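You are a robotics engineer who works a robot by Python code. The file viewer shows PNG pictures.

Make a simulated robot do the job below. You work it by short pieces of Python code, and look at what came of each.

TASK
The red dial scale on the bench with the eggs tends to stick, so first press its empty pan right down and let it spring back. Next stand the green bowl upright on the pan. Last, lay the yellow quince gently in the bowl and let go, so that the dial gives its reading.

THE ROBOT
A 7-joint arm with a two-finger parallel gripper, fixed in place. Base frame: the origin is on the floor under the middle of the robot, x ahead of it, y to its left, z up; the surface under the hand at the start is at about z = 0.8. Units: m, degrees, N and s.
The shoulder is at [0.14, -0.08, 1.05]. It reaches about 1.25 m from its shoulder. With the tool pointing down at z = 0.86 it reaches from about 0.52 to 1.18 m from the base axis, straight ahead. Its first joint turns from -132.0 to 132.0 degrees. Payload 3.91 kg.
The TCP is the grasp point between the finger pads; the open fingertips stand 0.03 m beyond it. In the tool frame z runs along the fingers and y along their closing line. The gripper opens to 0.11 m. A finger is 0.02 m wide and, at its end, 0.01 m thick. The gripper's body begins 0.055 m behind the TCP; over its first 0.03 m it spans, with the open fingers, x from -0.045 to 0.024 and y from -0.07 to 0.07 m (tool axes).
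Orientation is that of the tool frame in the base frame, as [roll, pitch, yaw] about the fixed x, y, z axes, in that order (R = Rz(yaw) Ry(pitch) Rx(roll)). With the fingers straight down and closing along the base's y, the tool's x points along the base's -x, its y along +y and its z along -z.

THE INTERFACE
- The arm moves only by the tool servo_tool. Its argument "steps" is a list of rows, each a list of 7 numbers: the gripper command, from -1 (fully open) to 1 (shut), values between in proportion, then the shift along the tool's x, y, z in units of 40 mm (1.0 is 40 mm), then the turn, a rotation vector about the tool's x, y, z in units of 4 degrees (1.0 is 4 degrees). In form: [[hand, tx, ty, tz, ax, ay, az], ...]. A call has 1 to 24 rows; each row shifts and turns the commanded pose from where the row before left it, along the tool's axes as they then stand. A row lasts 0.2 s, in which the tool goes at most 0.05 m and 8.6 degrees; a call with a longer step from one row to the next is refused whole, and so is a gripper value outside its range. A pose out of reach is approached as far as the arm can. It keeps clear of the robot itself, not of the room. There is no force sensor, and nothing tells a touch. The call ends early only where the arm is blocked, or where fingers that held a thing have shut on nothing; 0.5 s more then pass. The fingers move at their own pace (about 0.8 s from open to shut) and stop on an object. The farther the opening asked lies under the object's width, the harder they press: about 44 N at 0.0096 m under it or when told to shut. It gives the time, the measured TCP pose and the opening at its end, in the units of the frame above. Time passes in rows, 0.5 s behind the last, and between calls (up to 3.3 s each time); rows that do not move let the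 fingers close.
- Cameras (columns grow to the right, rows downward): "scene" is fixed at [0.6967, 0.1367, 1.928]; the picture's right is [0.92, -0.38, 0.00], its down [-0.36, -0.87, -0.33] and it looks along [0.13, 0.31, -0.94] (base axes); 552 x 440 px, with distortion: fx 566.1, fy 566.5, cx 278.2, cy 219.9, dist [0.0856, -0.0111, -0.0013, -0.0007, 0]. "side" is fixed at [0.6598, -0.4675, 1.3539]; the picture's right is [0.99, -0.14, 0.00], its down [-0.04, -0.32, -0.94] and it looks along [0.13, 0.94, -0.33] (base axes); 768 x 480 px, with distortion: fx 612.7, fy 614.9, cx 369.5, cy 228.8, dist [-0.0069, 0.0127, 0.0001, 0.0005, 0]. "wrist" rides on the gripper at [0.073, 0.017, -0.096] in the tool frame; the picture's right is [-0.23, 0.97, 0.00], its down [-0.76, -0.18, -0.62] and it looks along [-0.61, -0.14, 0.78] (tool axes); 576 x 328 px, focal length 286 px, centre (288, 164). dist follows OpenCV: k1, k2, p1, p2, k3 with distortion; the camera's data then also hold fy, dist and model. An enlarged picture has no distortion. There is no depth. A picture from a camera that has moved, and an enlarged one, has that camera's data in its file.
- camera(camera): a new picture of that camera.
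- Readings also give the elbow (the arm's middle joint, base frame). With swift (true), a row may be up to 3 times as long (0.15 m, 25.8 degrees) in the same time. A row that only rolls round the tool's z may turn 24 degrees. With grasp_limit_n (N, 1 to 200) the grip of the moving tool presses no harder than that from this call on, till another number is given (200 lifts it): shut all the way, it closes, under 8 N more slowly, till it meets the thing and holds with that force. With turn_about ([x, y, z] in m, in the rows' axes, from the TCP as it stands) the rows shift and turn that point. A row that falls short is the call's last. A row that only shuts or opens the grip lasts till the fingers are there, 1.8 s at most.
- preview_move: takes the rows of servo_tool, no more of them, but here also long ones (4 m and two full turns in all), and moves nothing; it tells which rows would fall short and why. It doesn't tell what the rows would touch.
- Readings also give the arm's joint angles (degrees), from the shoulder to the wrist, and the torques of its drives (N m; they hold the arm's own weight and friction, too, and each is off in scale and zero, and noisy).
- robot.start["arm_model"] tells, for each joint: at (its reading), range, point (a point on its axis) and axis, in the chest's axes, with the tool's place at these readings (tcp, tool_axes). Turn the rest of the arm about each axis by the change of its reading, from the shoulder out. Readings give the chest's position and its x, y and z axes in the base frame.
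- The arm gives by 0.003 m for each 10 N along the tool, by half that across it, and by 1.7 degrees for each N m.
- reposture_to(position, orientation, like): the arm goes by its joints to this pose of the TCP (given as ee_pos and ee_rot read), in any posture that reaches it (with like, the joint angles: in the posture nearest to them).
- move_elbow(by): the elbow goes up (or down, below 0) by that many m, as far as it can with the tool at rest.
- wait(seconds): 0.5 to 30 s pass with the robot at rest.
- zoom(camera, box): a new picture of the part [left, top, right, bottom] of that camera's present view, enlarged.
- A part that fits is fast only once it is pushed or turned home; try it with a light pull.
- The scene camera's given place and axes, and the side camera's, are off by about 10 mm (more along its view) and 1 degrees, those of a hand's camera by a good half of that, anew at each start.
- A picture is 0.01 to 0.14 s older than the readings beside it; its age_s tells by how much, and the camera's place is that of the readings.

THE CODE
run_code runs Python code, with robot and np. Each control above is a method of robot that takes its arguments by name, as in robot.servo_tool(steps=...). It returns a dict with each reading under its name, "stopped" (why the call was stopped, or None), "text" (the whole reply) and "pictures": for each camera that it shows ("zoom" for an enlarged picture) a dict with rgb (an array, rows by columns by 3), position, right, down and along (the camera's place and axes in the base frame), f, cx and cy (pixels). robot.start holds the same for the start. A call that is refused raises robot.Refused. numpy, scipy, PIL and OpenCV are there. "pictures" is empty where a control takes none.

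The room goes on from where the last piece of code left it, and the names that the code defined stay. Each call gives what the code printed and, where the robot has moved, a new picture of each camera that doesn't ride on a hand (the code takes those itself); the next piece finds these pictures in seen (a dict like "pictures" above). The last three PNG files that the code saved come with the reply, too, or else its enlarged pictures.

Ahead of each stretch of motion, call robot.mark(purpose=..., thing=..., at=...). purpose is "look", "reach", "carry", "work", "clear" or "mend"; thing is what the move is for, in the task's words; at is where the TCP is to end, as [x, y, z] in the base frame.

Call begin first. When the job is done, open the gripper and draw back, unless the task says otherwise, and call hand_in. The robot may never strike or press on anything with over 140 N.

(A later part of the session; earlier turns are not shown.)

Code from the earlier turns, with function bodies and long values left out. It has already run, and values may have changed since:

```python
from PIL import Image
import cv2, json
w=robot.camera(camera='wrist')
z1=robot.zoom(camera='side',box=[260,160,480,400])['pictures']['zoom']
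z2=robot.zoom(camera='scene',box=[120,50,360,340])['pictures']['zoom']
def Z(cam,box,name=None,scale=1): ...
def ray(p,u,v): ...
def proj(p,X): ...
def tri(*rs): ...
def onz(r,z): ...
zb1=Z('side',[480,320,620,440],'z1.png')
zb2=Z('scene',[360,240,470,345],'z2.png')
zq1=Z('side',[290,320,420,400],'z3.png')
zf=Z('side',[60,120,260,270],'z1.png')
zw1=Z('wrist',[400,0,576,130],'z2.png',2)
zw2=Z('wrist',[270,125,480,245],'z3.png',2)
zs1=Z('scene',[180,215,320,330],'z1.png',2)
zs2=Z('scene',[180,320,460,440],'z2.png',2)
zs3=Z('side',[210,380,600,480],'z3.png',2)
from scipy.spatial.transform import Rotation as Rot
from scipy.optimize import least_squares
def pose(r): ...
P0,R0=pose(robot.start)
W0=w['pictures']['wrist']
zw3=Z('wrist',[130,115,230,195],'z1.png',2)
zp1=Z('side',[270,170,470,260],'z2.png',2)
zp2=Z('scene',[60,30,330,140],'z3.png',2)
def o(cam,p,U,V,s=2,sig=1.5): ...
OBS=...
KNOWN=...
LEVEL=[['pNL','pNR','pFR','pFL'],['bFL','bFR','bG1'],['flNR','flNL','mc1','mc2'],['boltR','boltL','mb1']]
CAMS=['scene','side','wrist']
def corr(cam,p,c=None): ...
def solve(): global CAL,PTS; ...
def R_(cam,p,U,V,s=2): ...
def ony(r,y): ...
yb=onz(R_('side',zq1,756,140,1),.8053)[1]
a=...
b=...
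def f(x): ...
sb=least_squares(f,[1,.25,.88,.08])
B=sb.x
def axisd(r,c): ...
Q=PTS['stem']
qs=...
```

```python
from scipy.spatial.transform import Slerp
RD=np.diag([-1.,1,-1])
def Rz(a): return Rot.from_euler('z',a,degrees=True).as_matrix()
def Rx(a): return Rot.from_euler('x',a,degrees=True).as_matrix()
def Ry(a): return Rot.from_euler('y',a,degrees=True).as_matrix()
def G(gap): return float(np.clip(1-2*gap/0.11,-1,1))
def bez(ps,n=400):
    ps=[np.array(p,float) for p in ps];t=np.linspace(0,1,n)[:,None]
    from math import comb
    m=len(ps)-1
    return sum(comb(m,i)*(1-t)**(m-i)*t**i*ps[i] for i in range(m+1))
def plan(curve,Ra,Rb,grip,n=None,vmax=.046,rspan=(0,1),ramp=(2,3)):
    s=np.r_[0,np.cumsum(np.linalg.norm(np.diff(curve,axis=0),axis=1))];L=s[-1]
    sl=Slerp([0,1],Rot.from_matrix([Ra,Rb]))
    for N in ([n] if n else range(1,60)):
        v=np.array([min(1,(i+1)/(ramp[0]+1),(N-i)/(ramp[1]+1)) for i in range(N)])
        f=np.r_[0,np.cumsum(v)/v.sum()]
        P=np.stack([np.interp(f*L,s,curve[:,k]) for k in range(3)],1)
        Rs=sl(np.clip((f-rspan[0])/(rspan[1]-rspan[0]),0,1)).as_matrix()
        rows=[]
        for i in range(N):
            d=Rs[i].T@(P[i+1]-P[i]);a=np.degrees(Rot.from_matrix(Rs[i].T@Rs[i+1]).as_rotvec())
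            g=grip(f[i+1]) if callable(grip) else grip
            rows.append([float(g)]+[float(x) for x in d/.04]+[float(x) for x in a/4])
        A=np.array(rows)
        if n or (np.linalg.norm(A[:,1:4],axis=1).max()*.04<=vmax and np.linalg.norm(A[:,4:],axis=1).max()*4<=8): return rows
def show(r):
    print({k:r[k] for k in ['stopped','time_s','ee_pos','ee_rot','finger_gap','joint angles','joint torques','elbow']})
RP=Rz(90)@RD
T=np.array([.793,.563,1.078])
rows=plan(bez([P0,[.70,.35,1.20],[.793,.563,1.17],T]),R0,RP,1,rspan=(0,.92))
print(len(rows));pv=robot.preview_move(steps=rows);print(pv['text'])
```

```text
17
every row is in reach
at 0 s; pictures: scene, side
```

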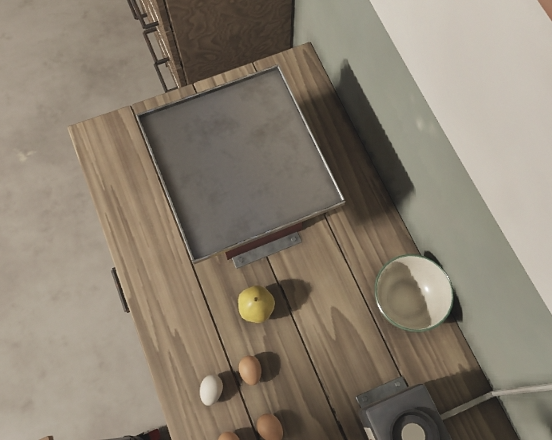

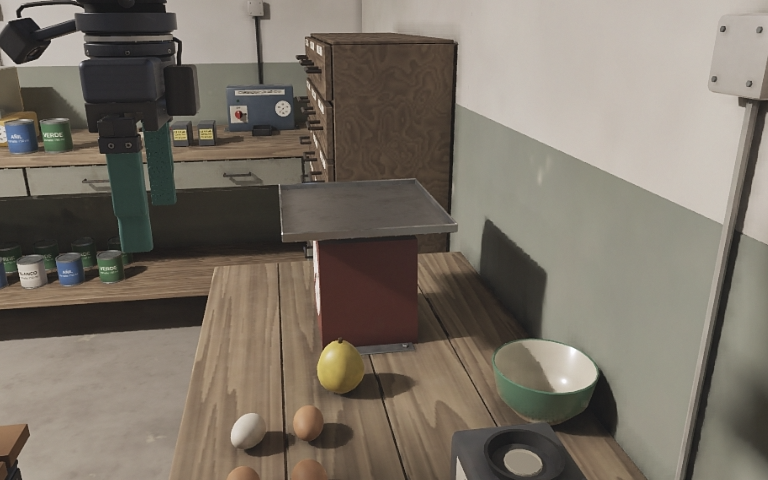

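```python
robot.mark(purpose='reach',thing='pan of the red dial scale',at=T.tolist())
r1=robot.servo_tool(steps=rows);show(r1)
PC,RC=T.copy(),RP.copy()
za=Z('side',[270,170,470,260],'z1.png',2)
zb=Z('scene',[160,80,330,240],'z2.png',2)
W1=robot.camera(camera='wrist')['pictures']['wrist'];Image.fromarray(W1['rgb']).resize((1152,656),Image.LANCZOS).save('w.png')
```

```text
{'stopped': None, 'time_s': 4.0, 'ee_pos': [0.7929, 0.5616, 1.0754], 'ee_rot': [-180.0, -0.2, -90.1], 'finger_gap': 0.0, 'joint angles': [-33.8, 48.6, 22.1, 60.2, -17.2, 74.3, -36.2], 'joint torques': [0.44, -51.55, 4.55, -15.19, 0.12, -0.17, 0.11], 'elbow': [0.4918, 0.1756, 1.3781]}
side [270, 170, 470, 260] 2352.9 382.1 292.8 (480, 768, 3)
scene [160, 80, 330, 240] 1577.1 367.7 386.9 (443, 552, 3)
at 4 s; pictures: scene, side, z1.png, z2.png, w.png
```

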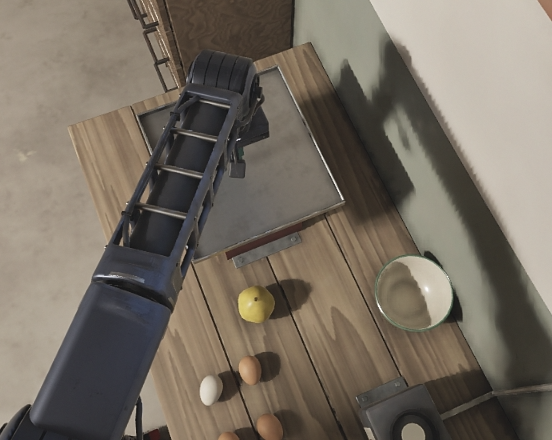

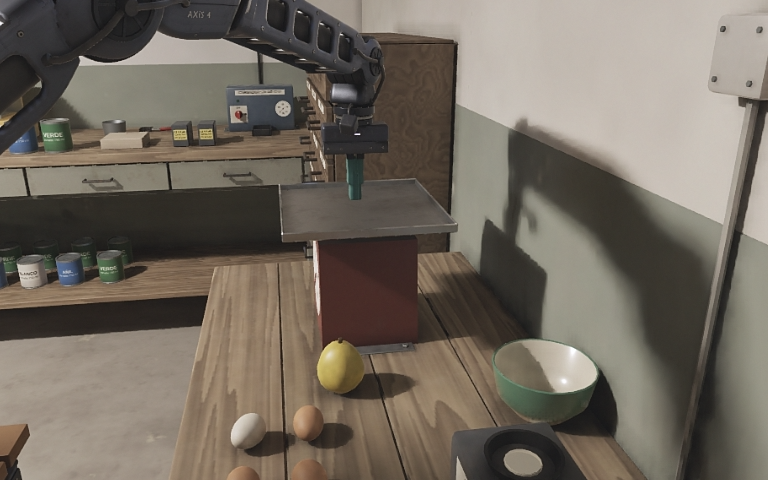

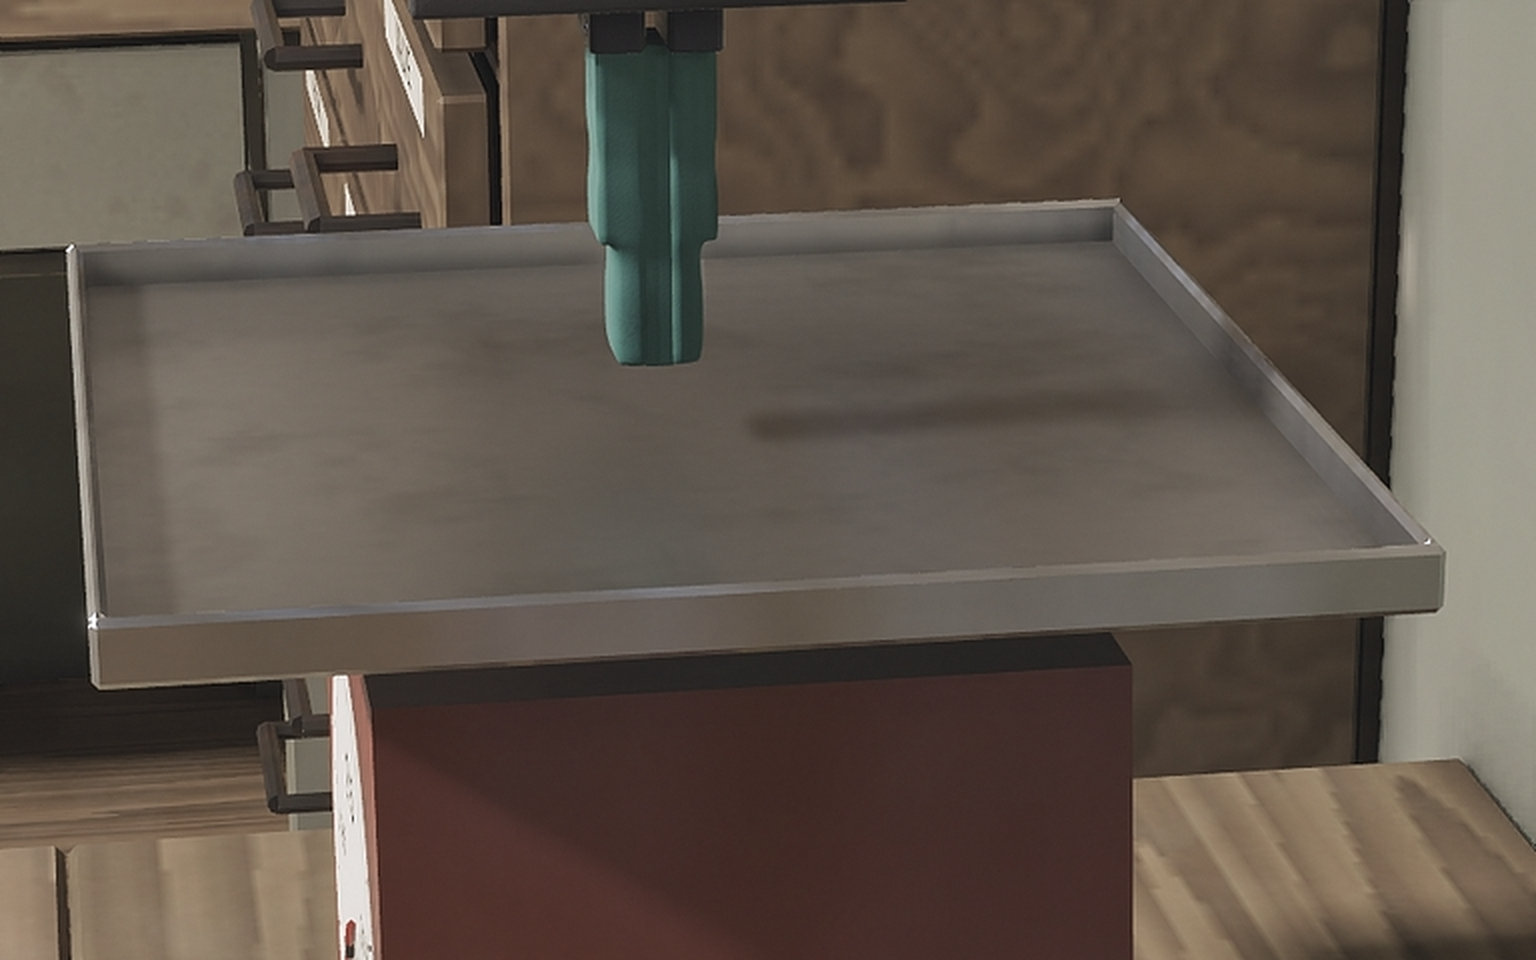

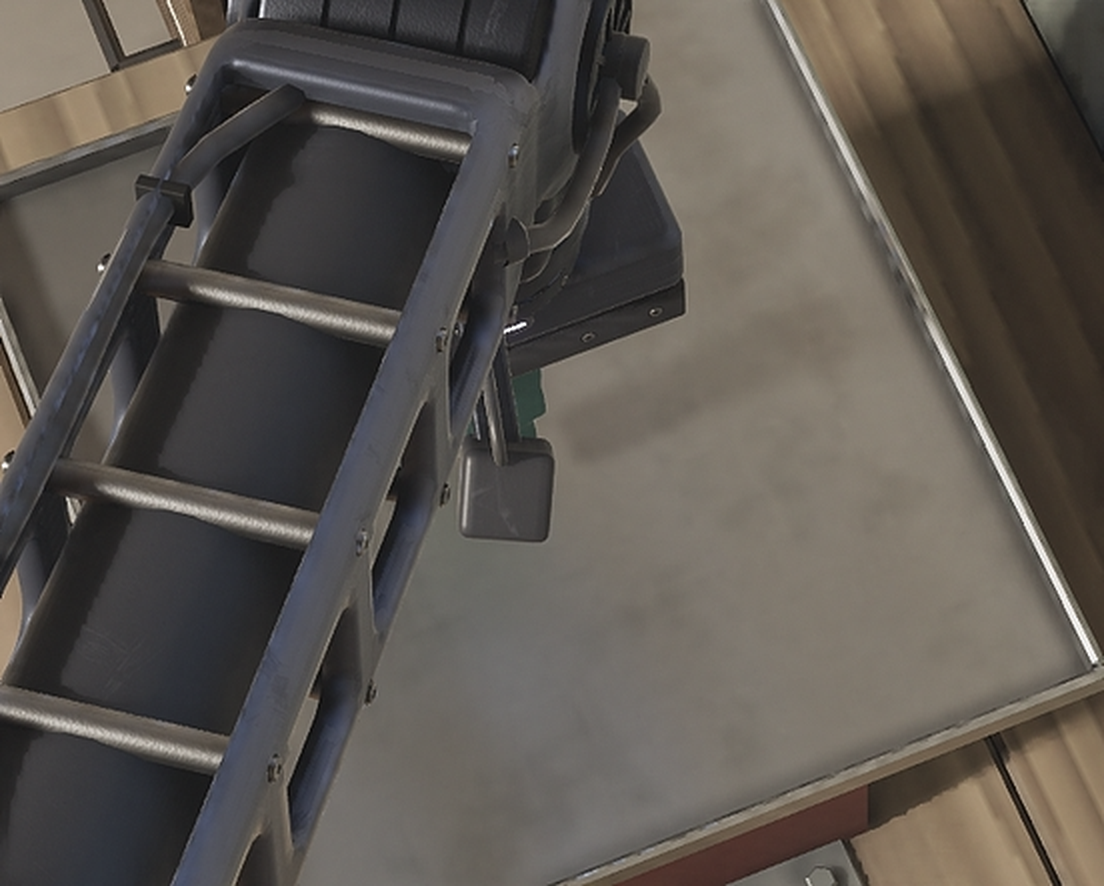

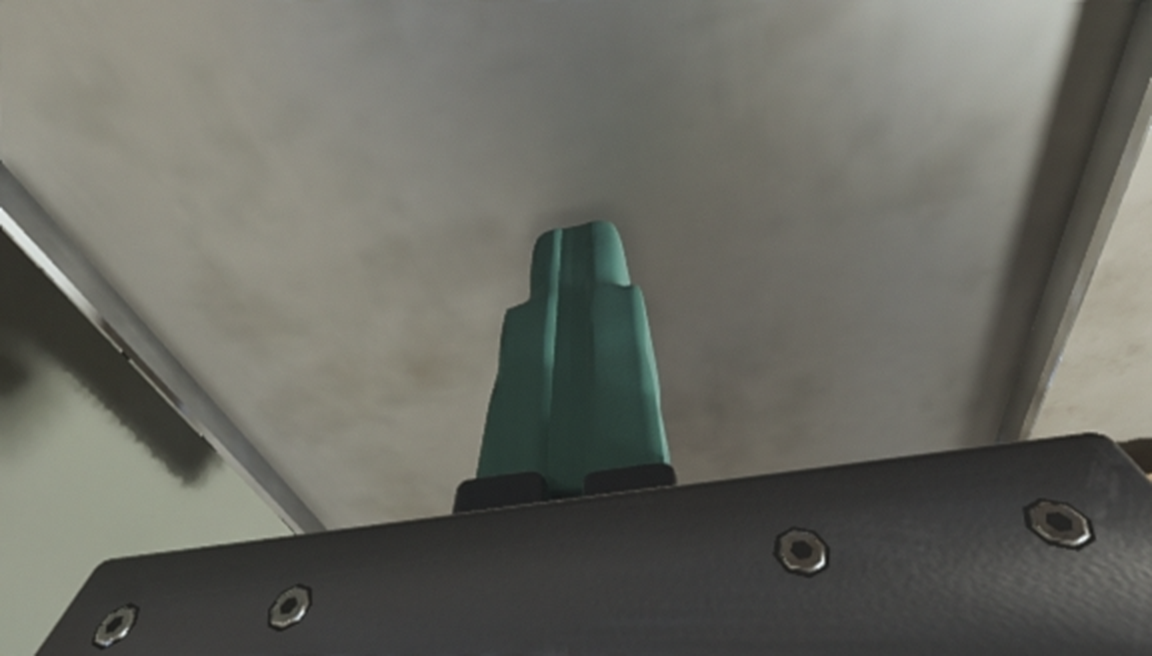

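```python
P1,R1=pose(r1)
print('tip pred',proj(corr('side',za),P1+R1@np.array([.01,0,.03]))*2,'seen (656,365)')
def pan_drop(p,ref=zp1):
    # vertical shift of the pan's near right / near left corners against the first picture
    out=[]
    g0=cv2.cvtColor(ref['rgb'],cv2.COLOR_RGB2GRAY).astype(float);g=cv2.cvtColor(p['rgb'],cv2.COLOR_RGB2GRAY).astype(float)
    def edge(g):
        c=g[:,60:110].mean(1);d=-np.diff(c);lo=325;k=lo+np.argmax(d[lo:420]);w_=d[k-3:k+4].clip(0);return (w_*np.arange(k-3,k+4)).sum()/w_.sum()+1
    e0,e=edge(g0),edge(g)
    return e0,e,ony(R_('side',ref,85,e0,1),.417)[2]-ony(R_('side',ref,85,e,1),.417)[2]
print(pan_drop(za))
robot.mark(purpose='work',thing='pan of the red dial scale',at=[.793,.562,1.035])
r2=robot.servo_tool(steps=[[1,0,0,d/40,0,0,0] for d in (6,6,5,5,5,5,4,2)]);show(r2)
za2=Z('side',[270,170,470,260],'z1.png',2);print(pan_drop(za2))
```

```text
tip pred [[685.3069 375.0986]] seen (656,365)
(np.float64(343.0472243154986), np.float64(343.05186304128904), np.float64(1.9520716831866736e-06))
{'stopped': None, 'time_s': 5.9, 'ee_pos': [0.7934, 0.5629, 1.0496], 'ee_rot': [-179.8, 0.1, -90.2], 'finger_gap': 0.0, 'joint angles': [-33.7, 49.5, 21.8, 61.8, -17.5, 71.6, -35.9], 'joint torques': [-0.77, -33.63, 1.66, -6.37, 0.14, -0.81, 0.13], 'elbow': [0.4954, 0.1775, 1.3697]}
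side [270, 170, 470, 260] 2352.9 382.1 292.8 (480, 768, 3)
(np.float64(343.0472243154986), np.float64(362.5324232081912), np.float64(0.008222702330775045))
at 6 s; pictures: scene, side, z1.png
```

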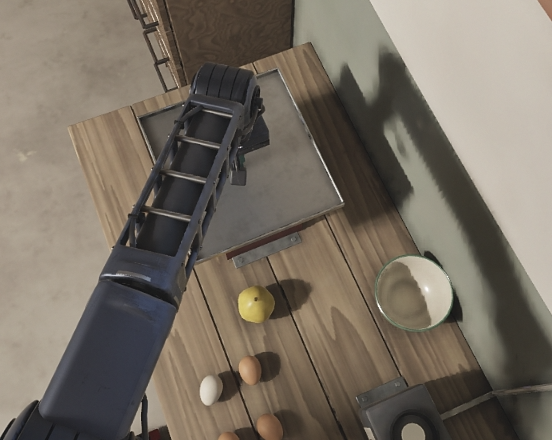

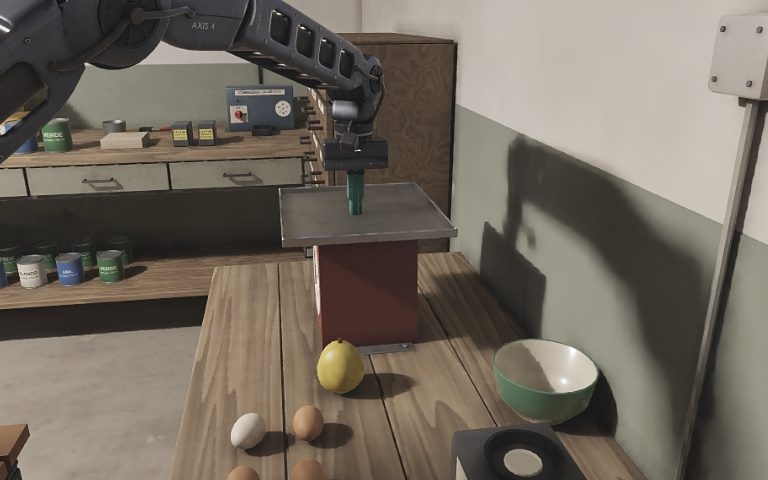

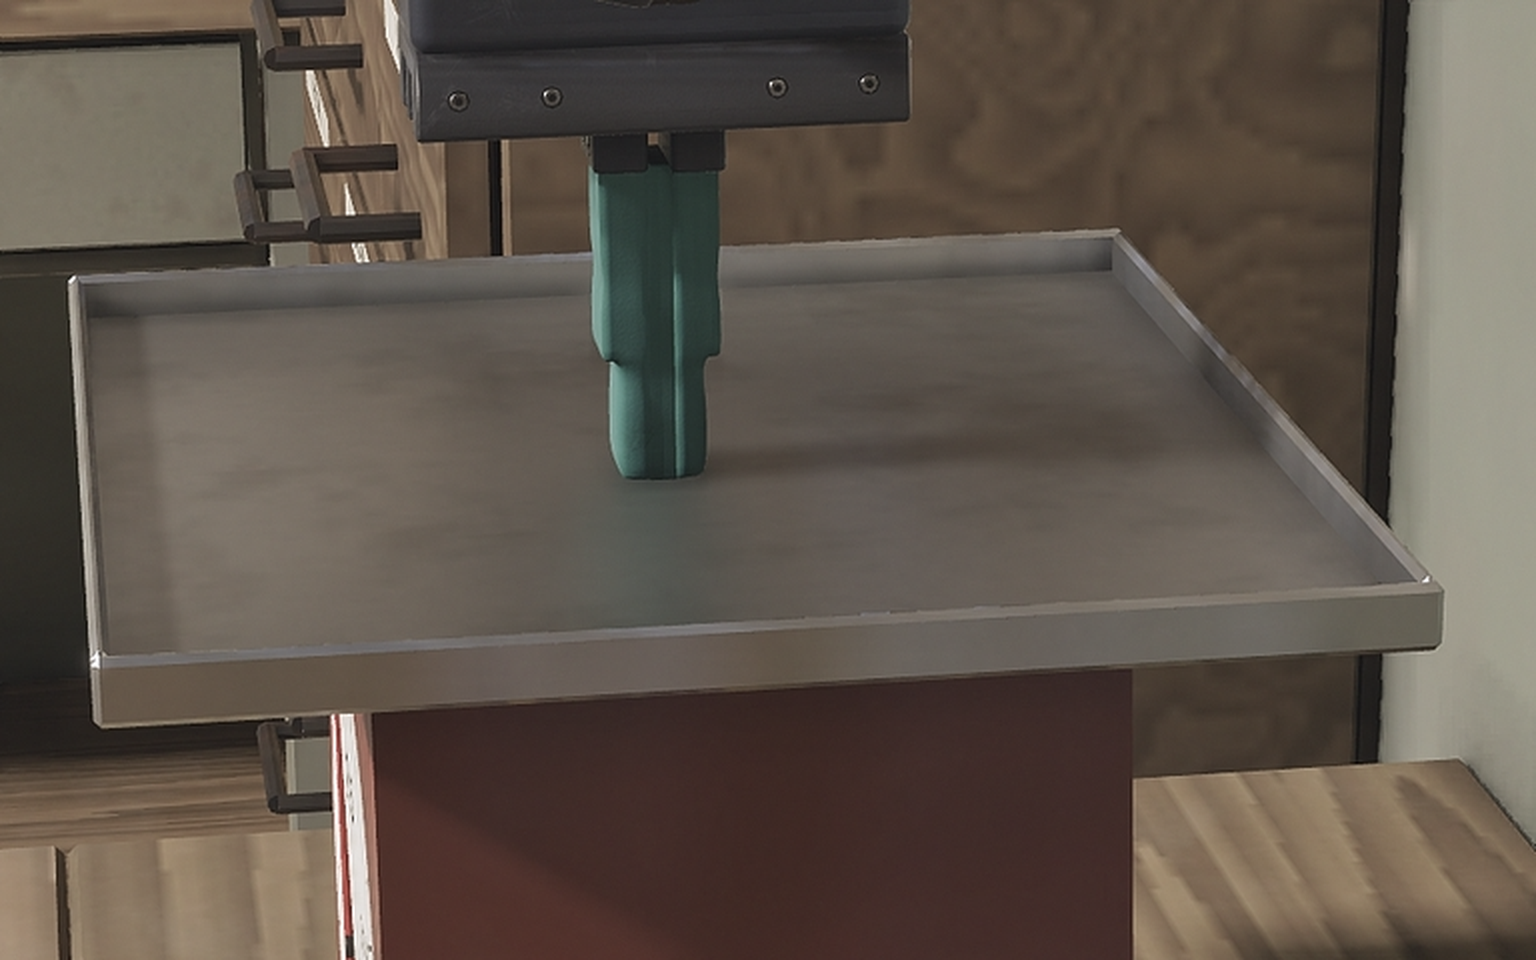

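```python
zd=Z('side',[290,240,350,325])
Image.fromarray(zd['rgb'][:,300:460]).resize((1280,960),Image.BICUBIC).save('z1.png')
Image.fromarray(z1['rgb'][150:330,255:305]).resize((1280,960),Image.BICUBIC).save('z2.png')
AM=robot.start['arm_model'];CH=np.array(robot.start['chest position'])
def fk(q):
    pts=[np.array(p) for p in AM['point']];ax=[np.array(a_)/np.linalg.norm(a_) for a_ in AM['axis']];t=np.array(AM['tcp']);Rt=np.array(AM['tool_axes']).T
    for i in range(7):
        Rr=Rot.from_rotvec(ax[i]*np.radians(q[i]-AM['at'][i])).as_matrix()
        for j in range(i+1,7): pts[j]=pts[i]+Rr@(pts[j]-pts[i]);ax[j]=Rr@ax[j]
        t=pts[i]+Rr@(t-pts[i]);Rt=Rr@Rt
    J=np.array([np.cross(ax[i],t-pts[i]) for i in range(7)])
    return t+CH,Rt,J,[p+CH for p in pts],ax
def force(r,ref):
    J=fk(r['joint angles'])[2];d=np.array(r['joint torques'])-ref['joint torques']
    return -d[[1,3]]/J[[1,3],2]
print(fk(r1['joint angles'])[0],fk(r2['joint angles'])[0],force(r2,r1))
```

```text
side [290, 240, 350, 325] 3471.7 664.7 -63.5 (480, 768, 3)
[0.7932 0.5628 1.075 ] [0.7946 0.5629 1.0471] [19.9083 18.9091]
at 6 s; pictures: z1.png, z2.png
```

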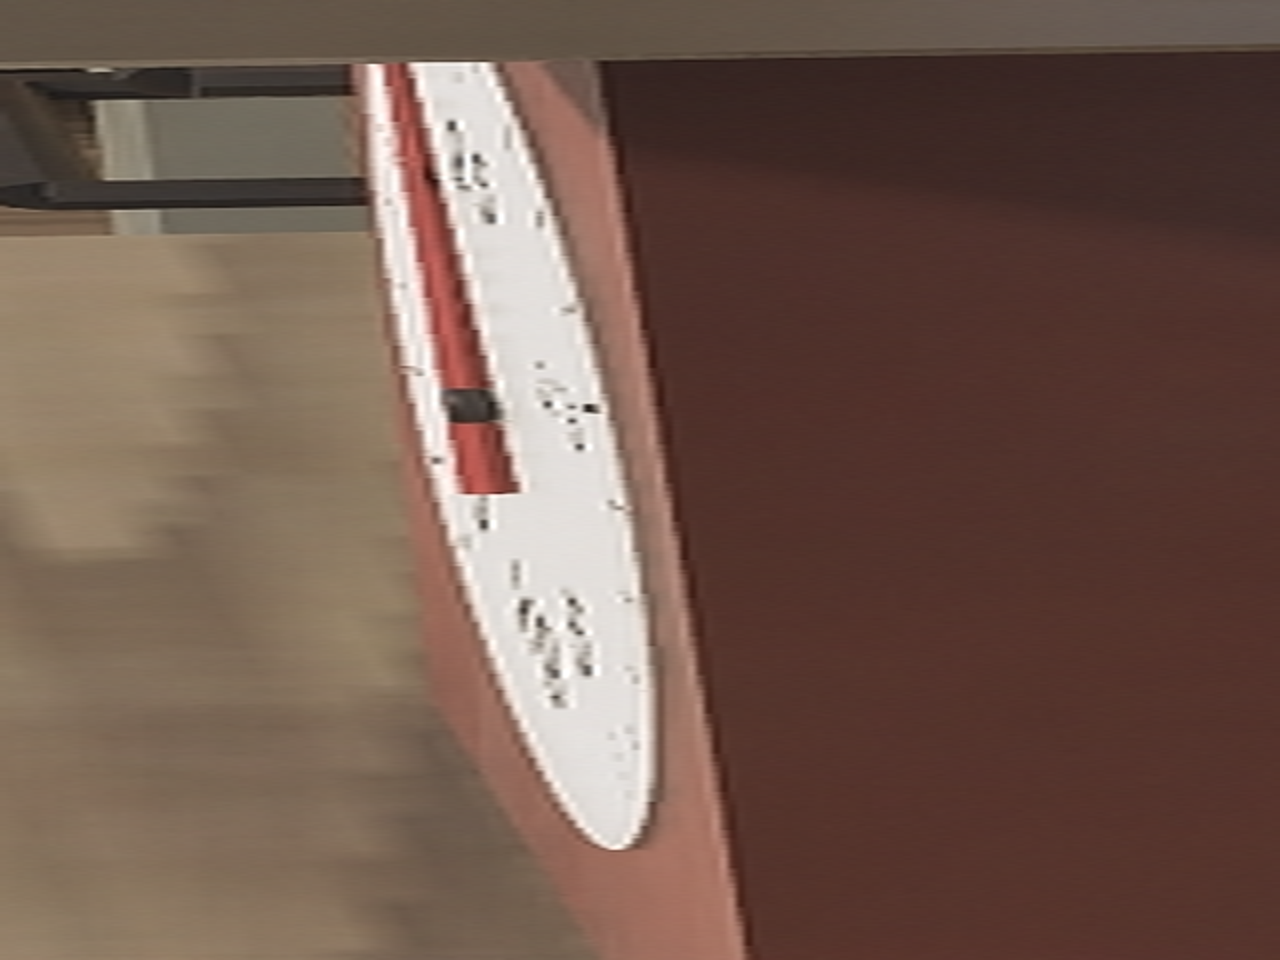

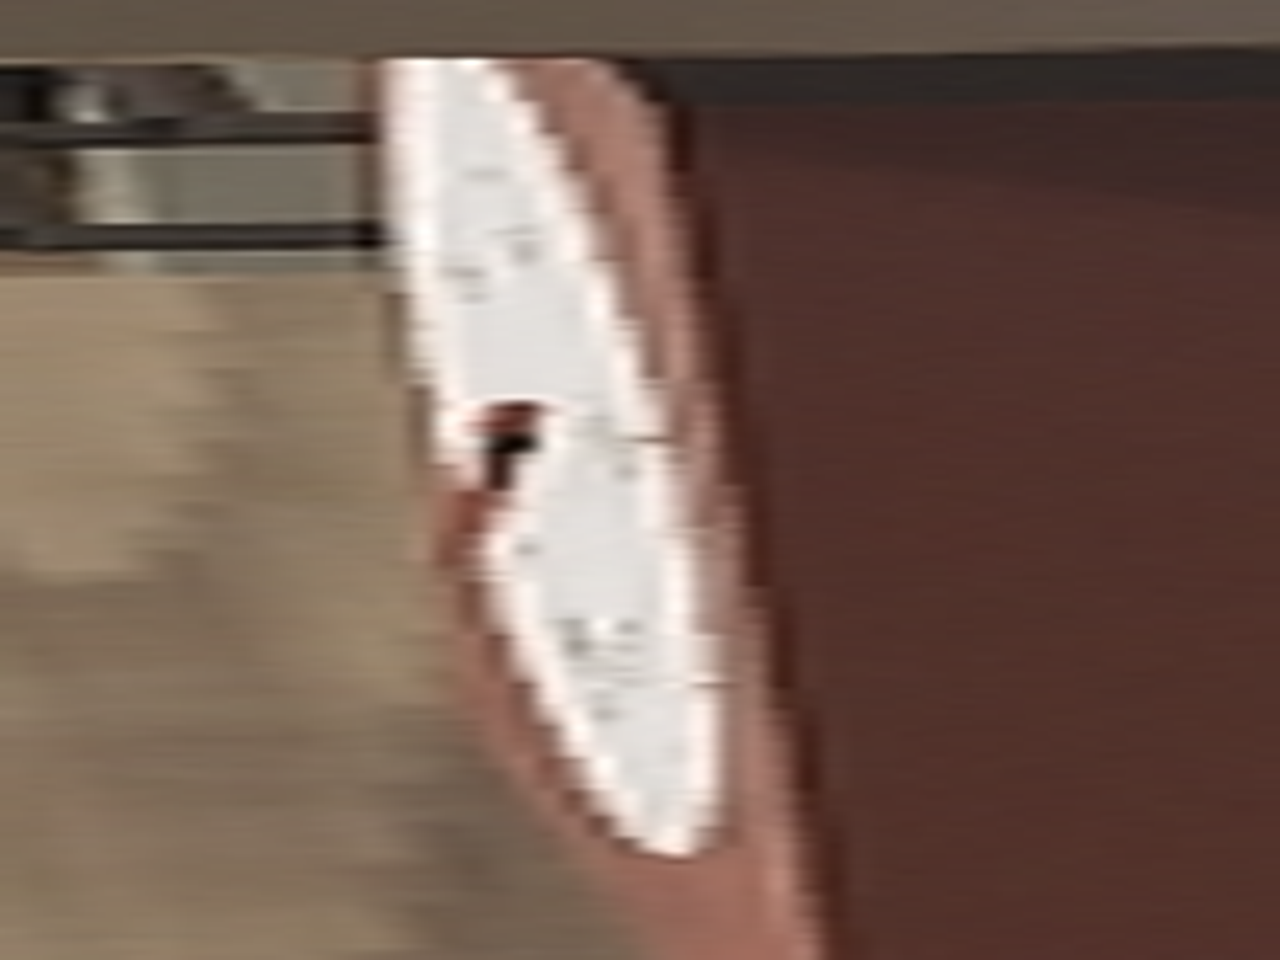

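```python
r3=robot.servo_tool(steps=[[1,0,0,d/40,0,0,0] for d in (4,5,5,4,3,2)]);show(r3)
za3=Z('side',[270,170,470,260],'z1.png',2);print(pan_drop(za3),fk(r3['joint angles'])[0],force(r3,r1))
zd3=Z('side',[290,240,350,325])
Image.fromarray(zd3['rgb'][:,300:460]).resize((640,480),Image.BICUBIC).save('z2.png')
```

```text
{'stopped': None, 'time_s': 7.5, 'ee_pos': [0.7949, 0.5614, 1.0393], 'ee_rot': [-179.5, 0.1, -90.1], 'finger_gap': 0.0, 'joint angles': [-33.8, 49.9, 21.6, 62.3, -17.7, 70.5, -35.8], 'joint torques': [-1.47, -11.76, -0.67, 5.57, 0.23, -0.97, 0.08], 'elbow': [0.4932, 0.1784, 1.3682]}
side [270, 170, 470, 260] 2352.9 382.1 292.8 (480, 768, 3)
(np.float64(343.0472243154986), np.float64(403.7855887521968), np.float64(0.025784104948171294)) [0.795  0.564  1.0363] [44.1442 44.6178]
side [290, 240, 350, 325] 3471.7 664.7 -63.5 (480, 768, 3)
at 7 s; pictures: scene, side, z1.png, z2.png
```

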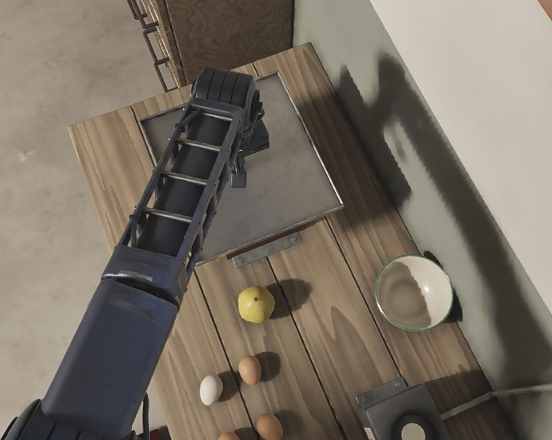

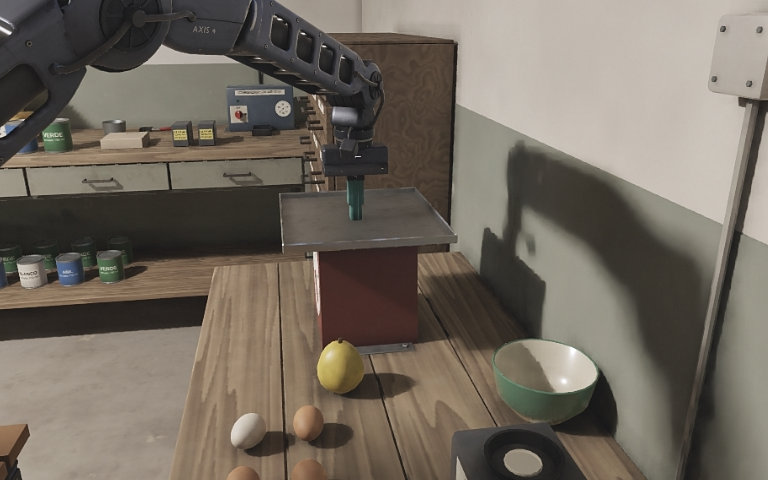

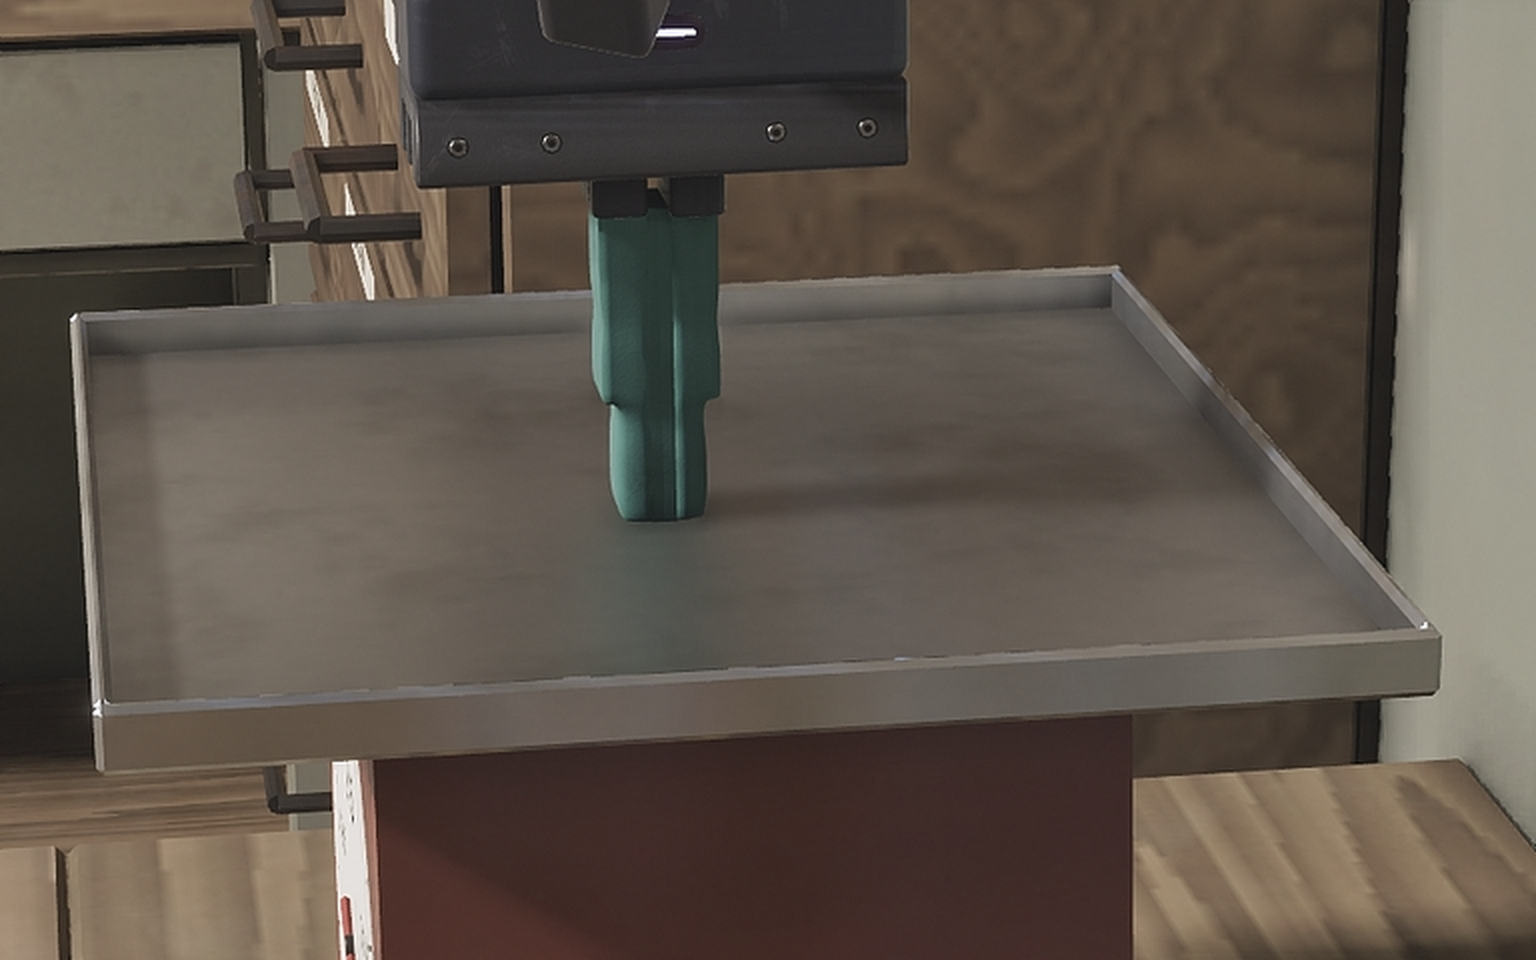

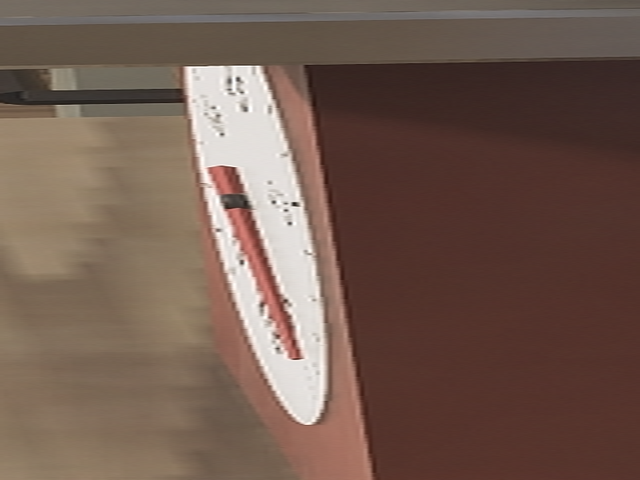

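```python
def pan_drop(p,ref=zp1):
    # lower edge of the pan's near rim against the green wall, right end
    def edge(q):
        g=cv2.cvtColor(q['rgb'],cv2.COLOR_RGB2GRAY).astype(float)
        c=g[:,698:714].mean(1);d=np.diff(c);lo=298;k=lo+np.argmax(d[lo:372]);w_=d[k-2:k+3].clip(0);return (w_*np.arange(k-2,k+3)).sum()/w_.sum()+1
    e0,e=edge(ref),edge(p)
    return round(e0,2),round(e,2),round(ony(R_('side',ref,706,e0,1),.417)[2]-ony(R_('side',ref,706,e,1),.417)[2],5)
print(pan_drop(za2),pan_drop(za3))
r4=robot.servo_tool(steps=[[1,0,0,d/40,0,0,0] for d in (3,3,2,2)]);show(r4)
za4=Z('side',[270,170,470,260],'z1.png',2);print(pan_drop(za4),fk(r4['joint angles'])[0],force(r4,r1))
zd4=Z('side',[290,240,350,325])
Image.fromarray(zd4['rgb'][:,300:460]).resize((640,480),Image.BICUBIC).save('z2.png')
```

```text
(np.float64(307.13), np.float64(325.69), np.float64(0.00813)) (np.float64(307.13), np.float64(348.5), np.float64(0.01818))
{'stopped': None, 'time_s': 8.5, 'ee_pos': [0.7928, 0.5632, 1.034], 'ee_rot': [-179.4, 0.2, -90.1], 'finger_gap': 0.0, 'joint angles': [-33.8, 50.0, 21.5, 62.6, -17.8, 70.1, -35.7], 'joint torques': [-2.08, -2.13, -2.25, 9.87, 0.25, -1.37, 0.08], 'elbow': [0.497, 0.18, 1.3655]}
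side [270, 170, 470, 260] 2352.9 382.1 292.8 (480, 768, 3)
(np.float64(307.13), np.float64(358.59), np.float64(0.02265)) [0.7951 0.5634 1.0321] [54.8412 53.9515]
side [290, 240, 350, 325] 3471.7 664.7 -63.5 (480, 768, 3)
at 8 s; pictures: scene, side, z1.png, z2.png
```

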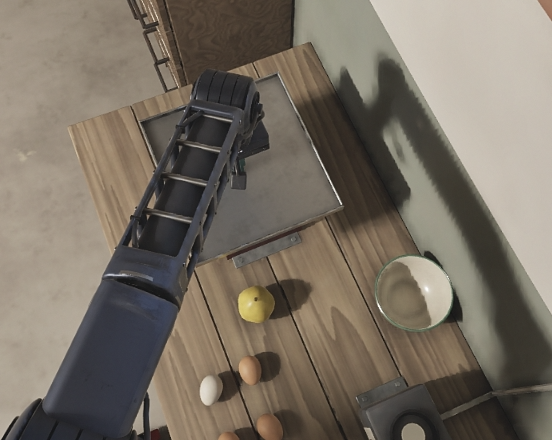

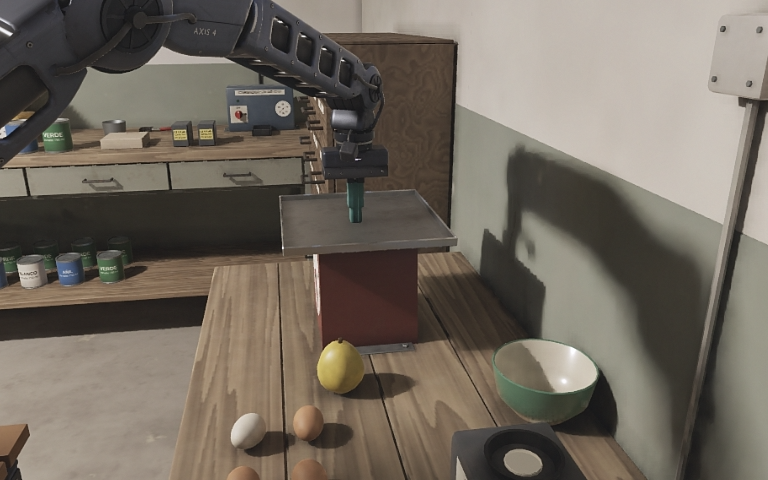

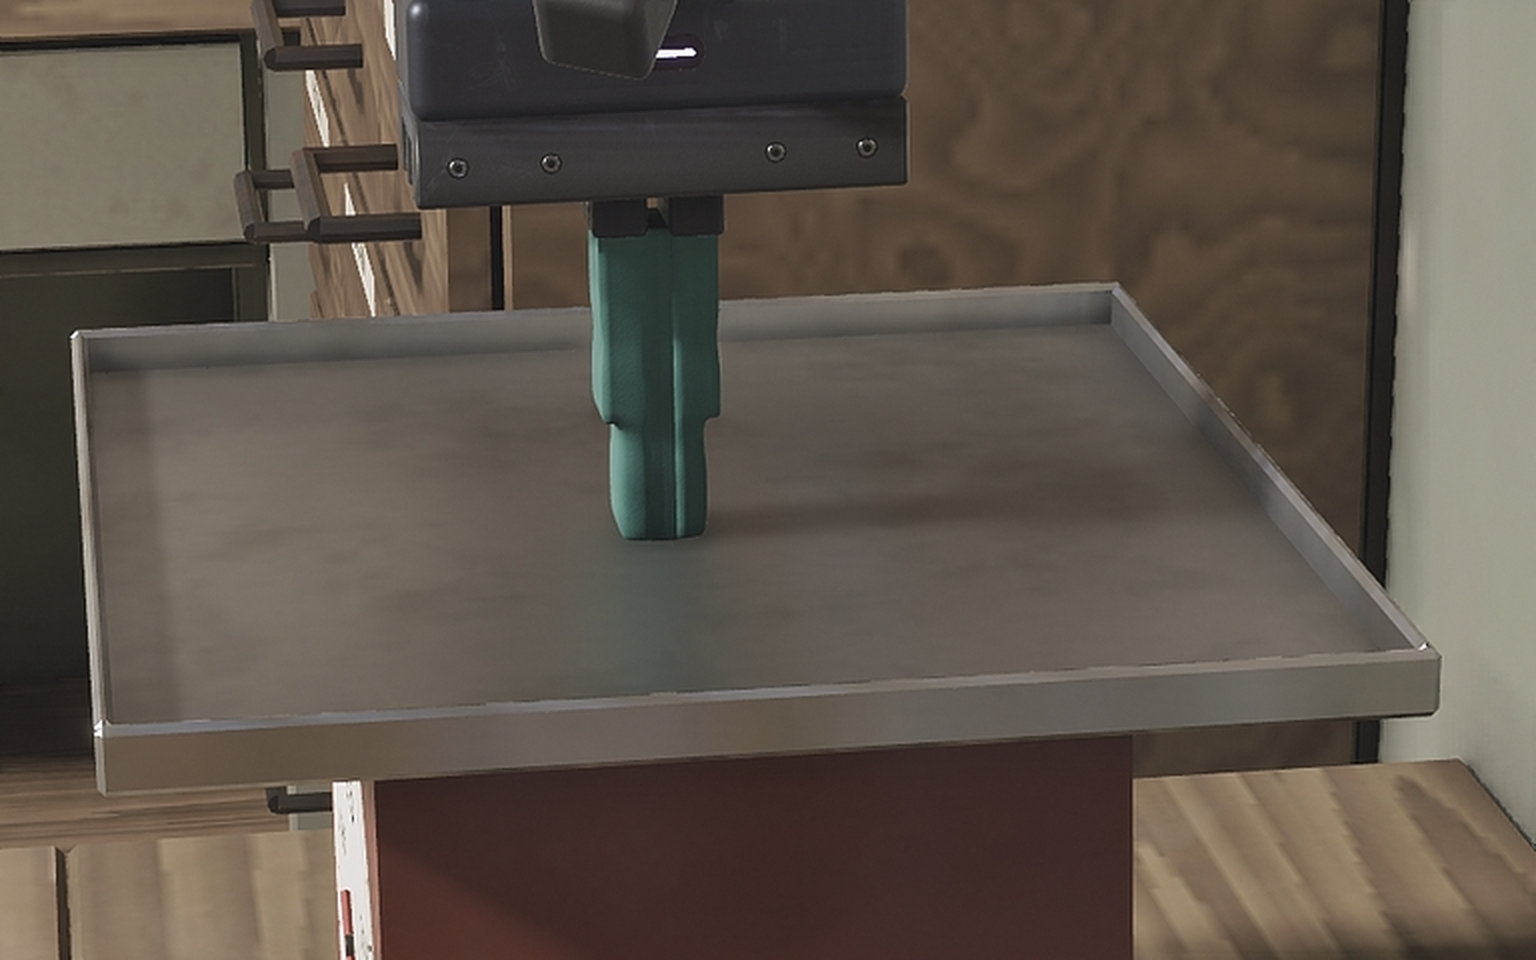

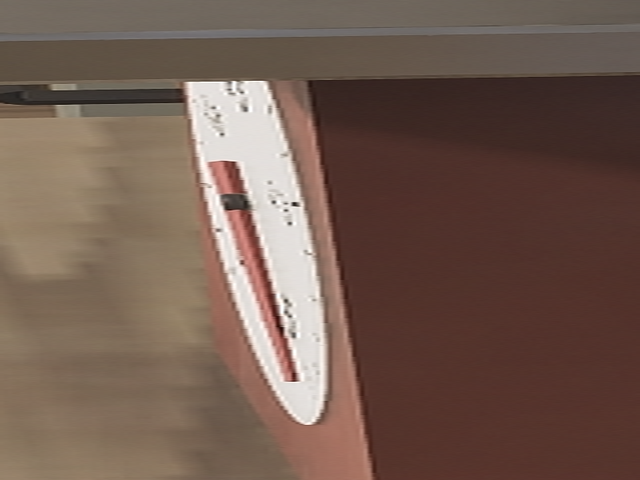

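```python
r5=robot.servo_tool(steps=[[1,0,0,d/40,0,0,0] for d in (3,3,2,2)]);show(r5)
za5=Z('side',[270,170,470,260],'z1.png',2);print(pan_drop(za5),fk(r5['joint angles'])[0],force(r5,r1))
```

```text
{'stopped': None, 'time_s': 9.6, 'ee_pos': [0.793, 0.5609, 1.0289], 'ee_rot': [-179.4, 0.1, -90.0], 'finger_gap': 0.0, 'joint angles': [-33.8, 50.2, 21.5, 62.8, -17.9, 69.6, -35.6], 'joint torques': [-2.17, 7.94, -3.41, 15.23, 0.36, -1.6, 0.13], 'elbow': [0.4977, 0.1784, 1.3645]}
side [270, 170, 470, 260] 2352.9 382.1 292.8 (480, 768, 3)
(np.float64(307.13), np.float64(369.16), np.float64(0.02734)) [0.7953 0.564  1.0273] [65.9803 65.5768]
at 10 s; pictures: scene, side, z1.png
```

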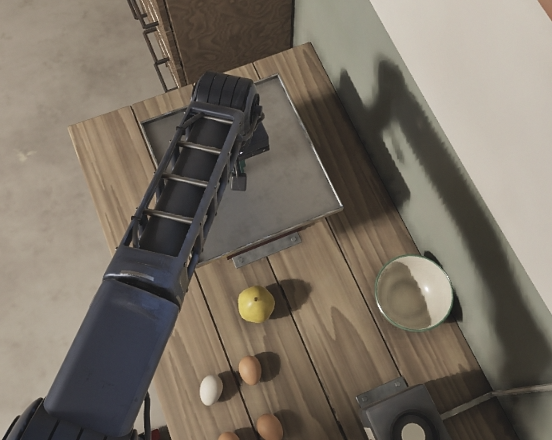

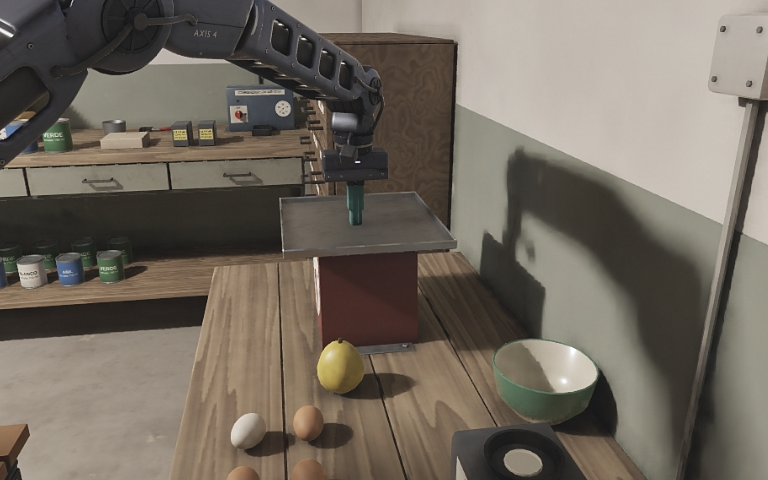

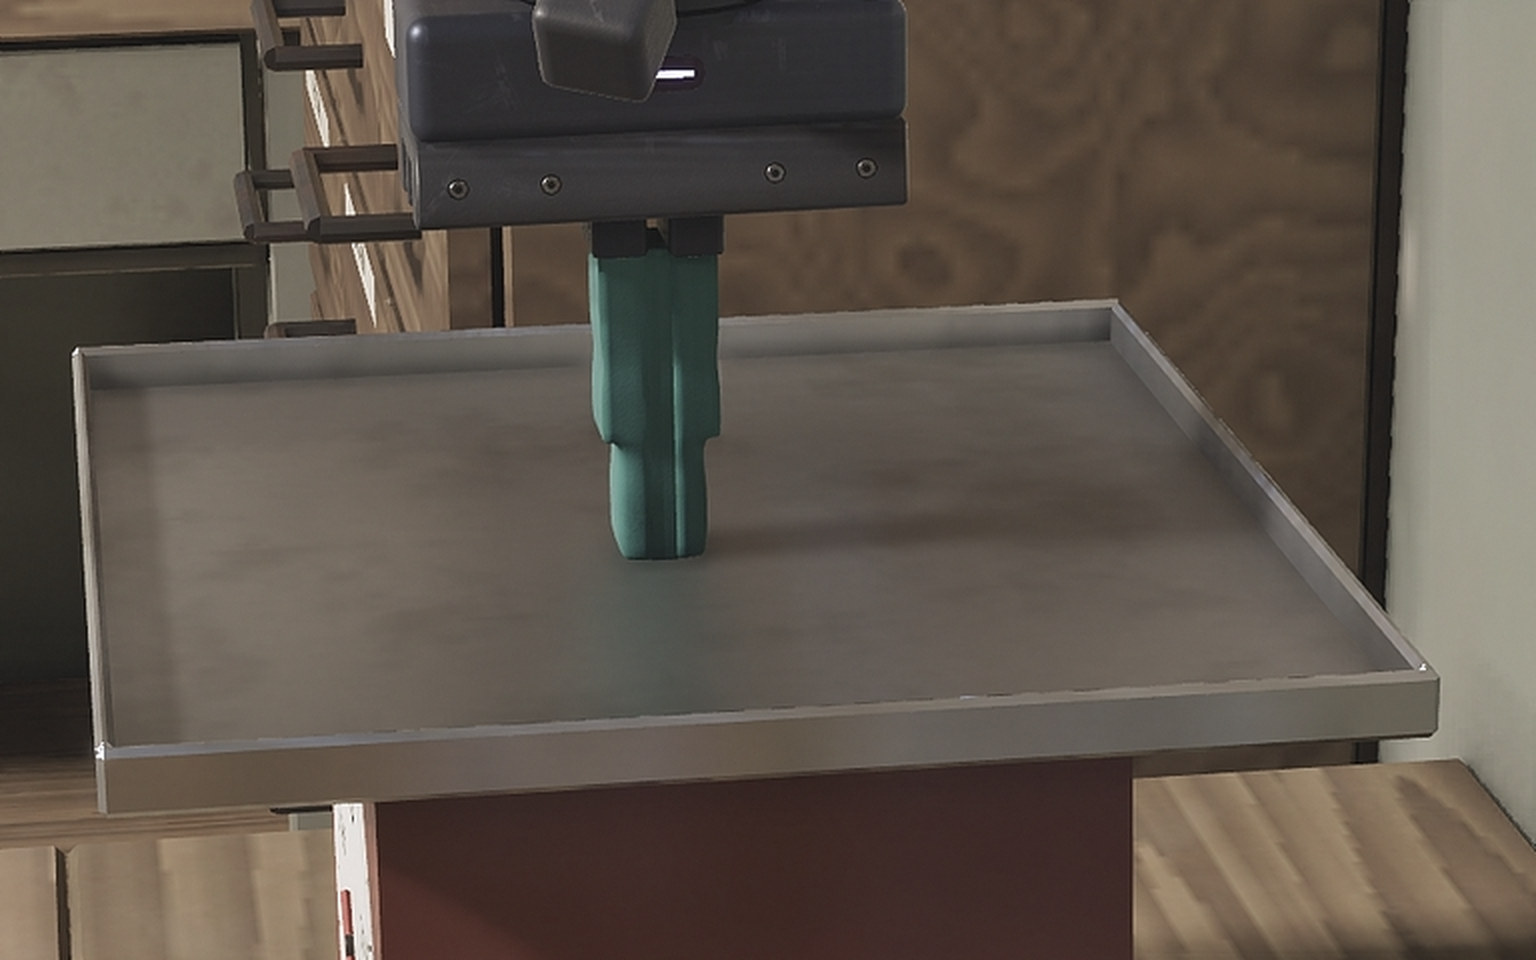

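```python
r6=robot.servo_tool(steps=[[1,0,0,d/40,0,0,0] for d in (3,3,2,2)]);show(r6)
za6=Z('side',[270,170,470,260],'z1.png',2)
def shift(p,q,box):
    l,t,r_,b_=box
    g=lambda x:cv2.cvtColor(x['rgb'],cv2.COLOR_RGB2GRAY).astype(np.float32)
    m=cv2.matchTemplate(g(q),g(p)[t:b_,l:r_],cv2.TM_CCOEFF_NORMED);_,v,_,(x,y)=cv2.minMaxLoc(m);return x-l,y-t,round(v,2)
print([shift(za5,q,(690,325,725,350)) for q in (za3,za4,za5,za6)],fk(r6['joint angles'])[0],force(r6,r1))
```

```text
{'stopped': 'stopped in row 2: the arm was blocked; the commanded pose is now the measured one', 'time_s': 10.2, 'ee_pos': [0.7982, 0.5622, 1.0445], 'ee_rot': [-179.0, 0.1, -90.2], 'finger_gap': 0.0126, 'joint angles': [-33.8, 49.8, 21.4, 61.7, -17.9, 70.7, -35.9], 'joint torques': [-10.34, -26.63, 6.73, 3.6, 2.41, 1.05, 0.07], 'elbow': [0.4955, 0.18, 1.3655]}
side [270, 170, 470, 260] 2352.9 382.1 292.8 (480, 768, 3)
[(1, -21, 0.97), (0, -11, 0.92), (0, 0, 1.0), (1, -32, 0.93)] [0.7999 0.5631 1.0423] [27.5372 40.0924]
at 10 s; pictures: scene, side, z1.png
```

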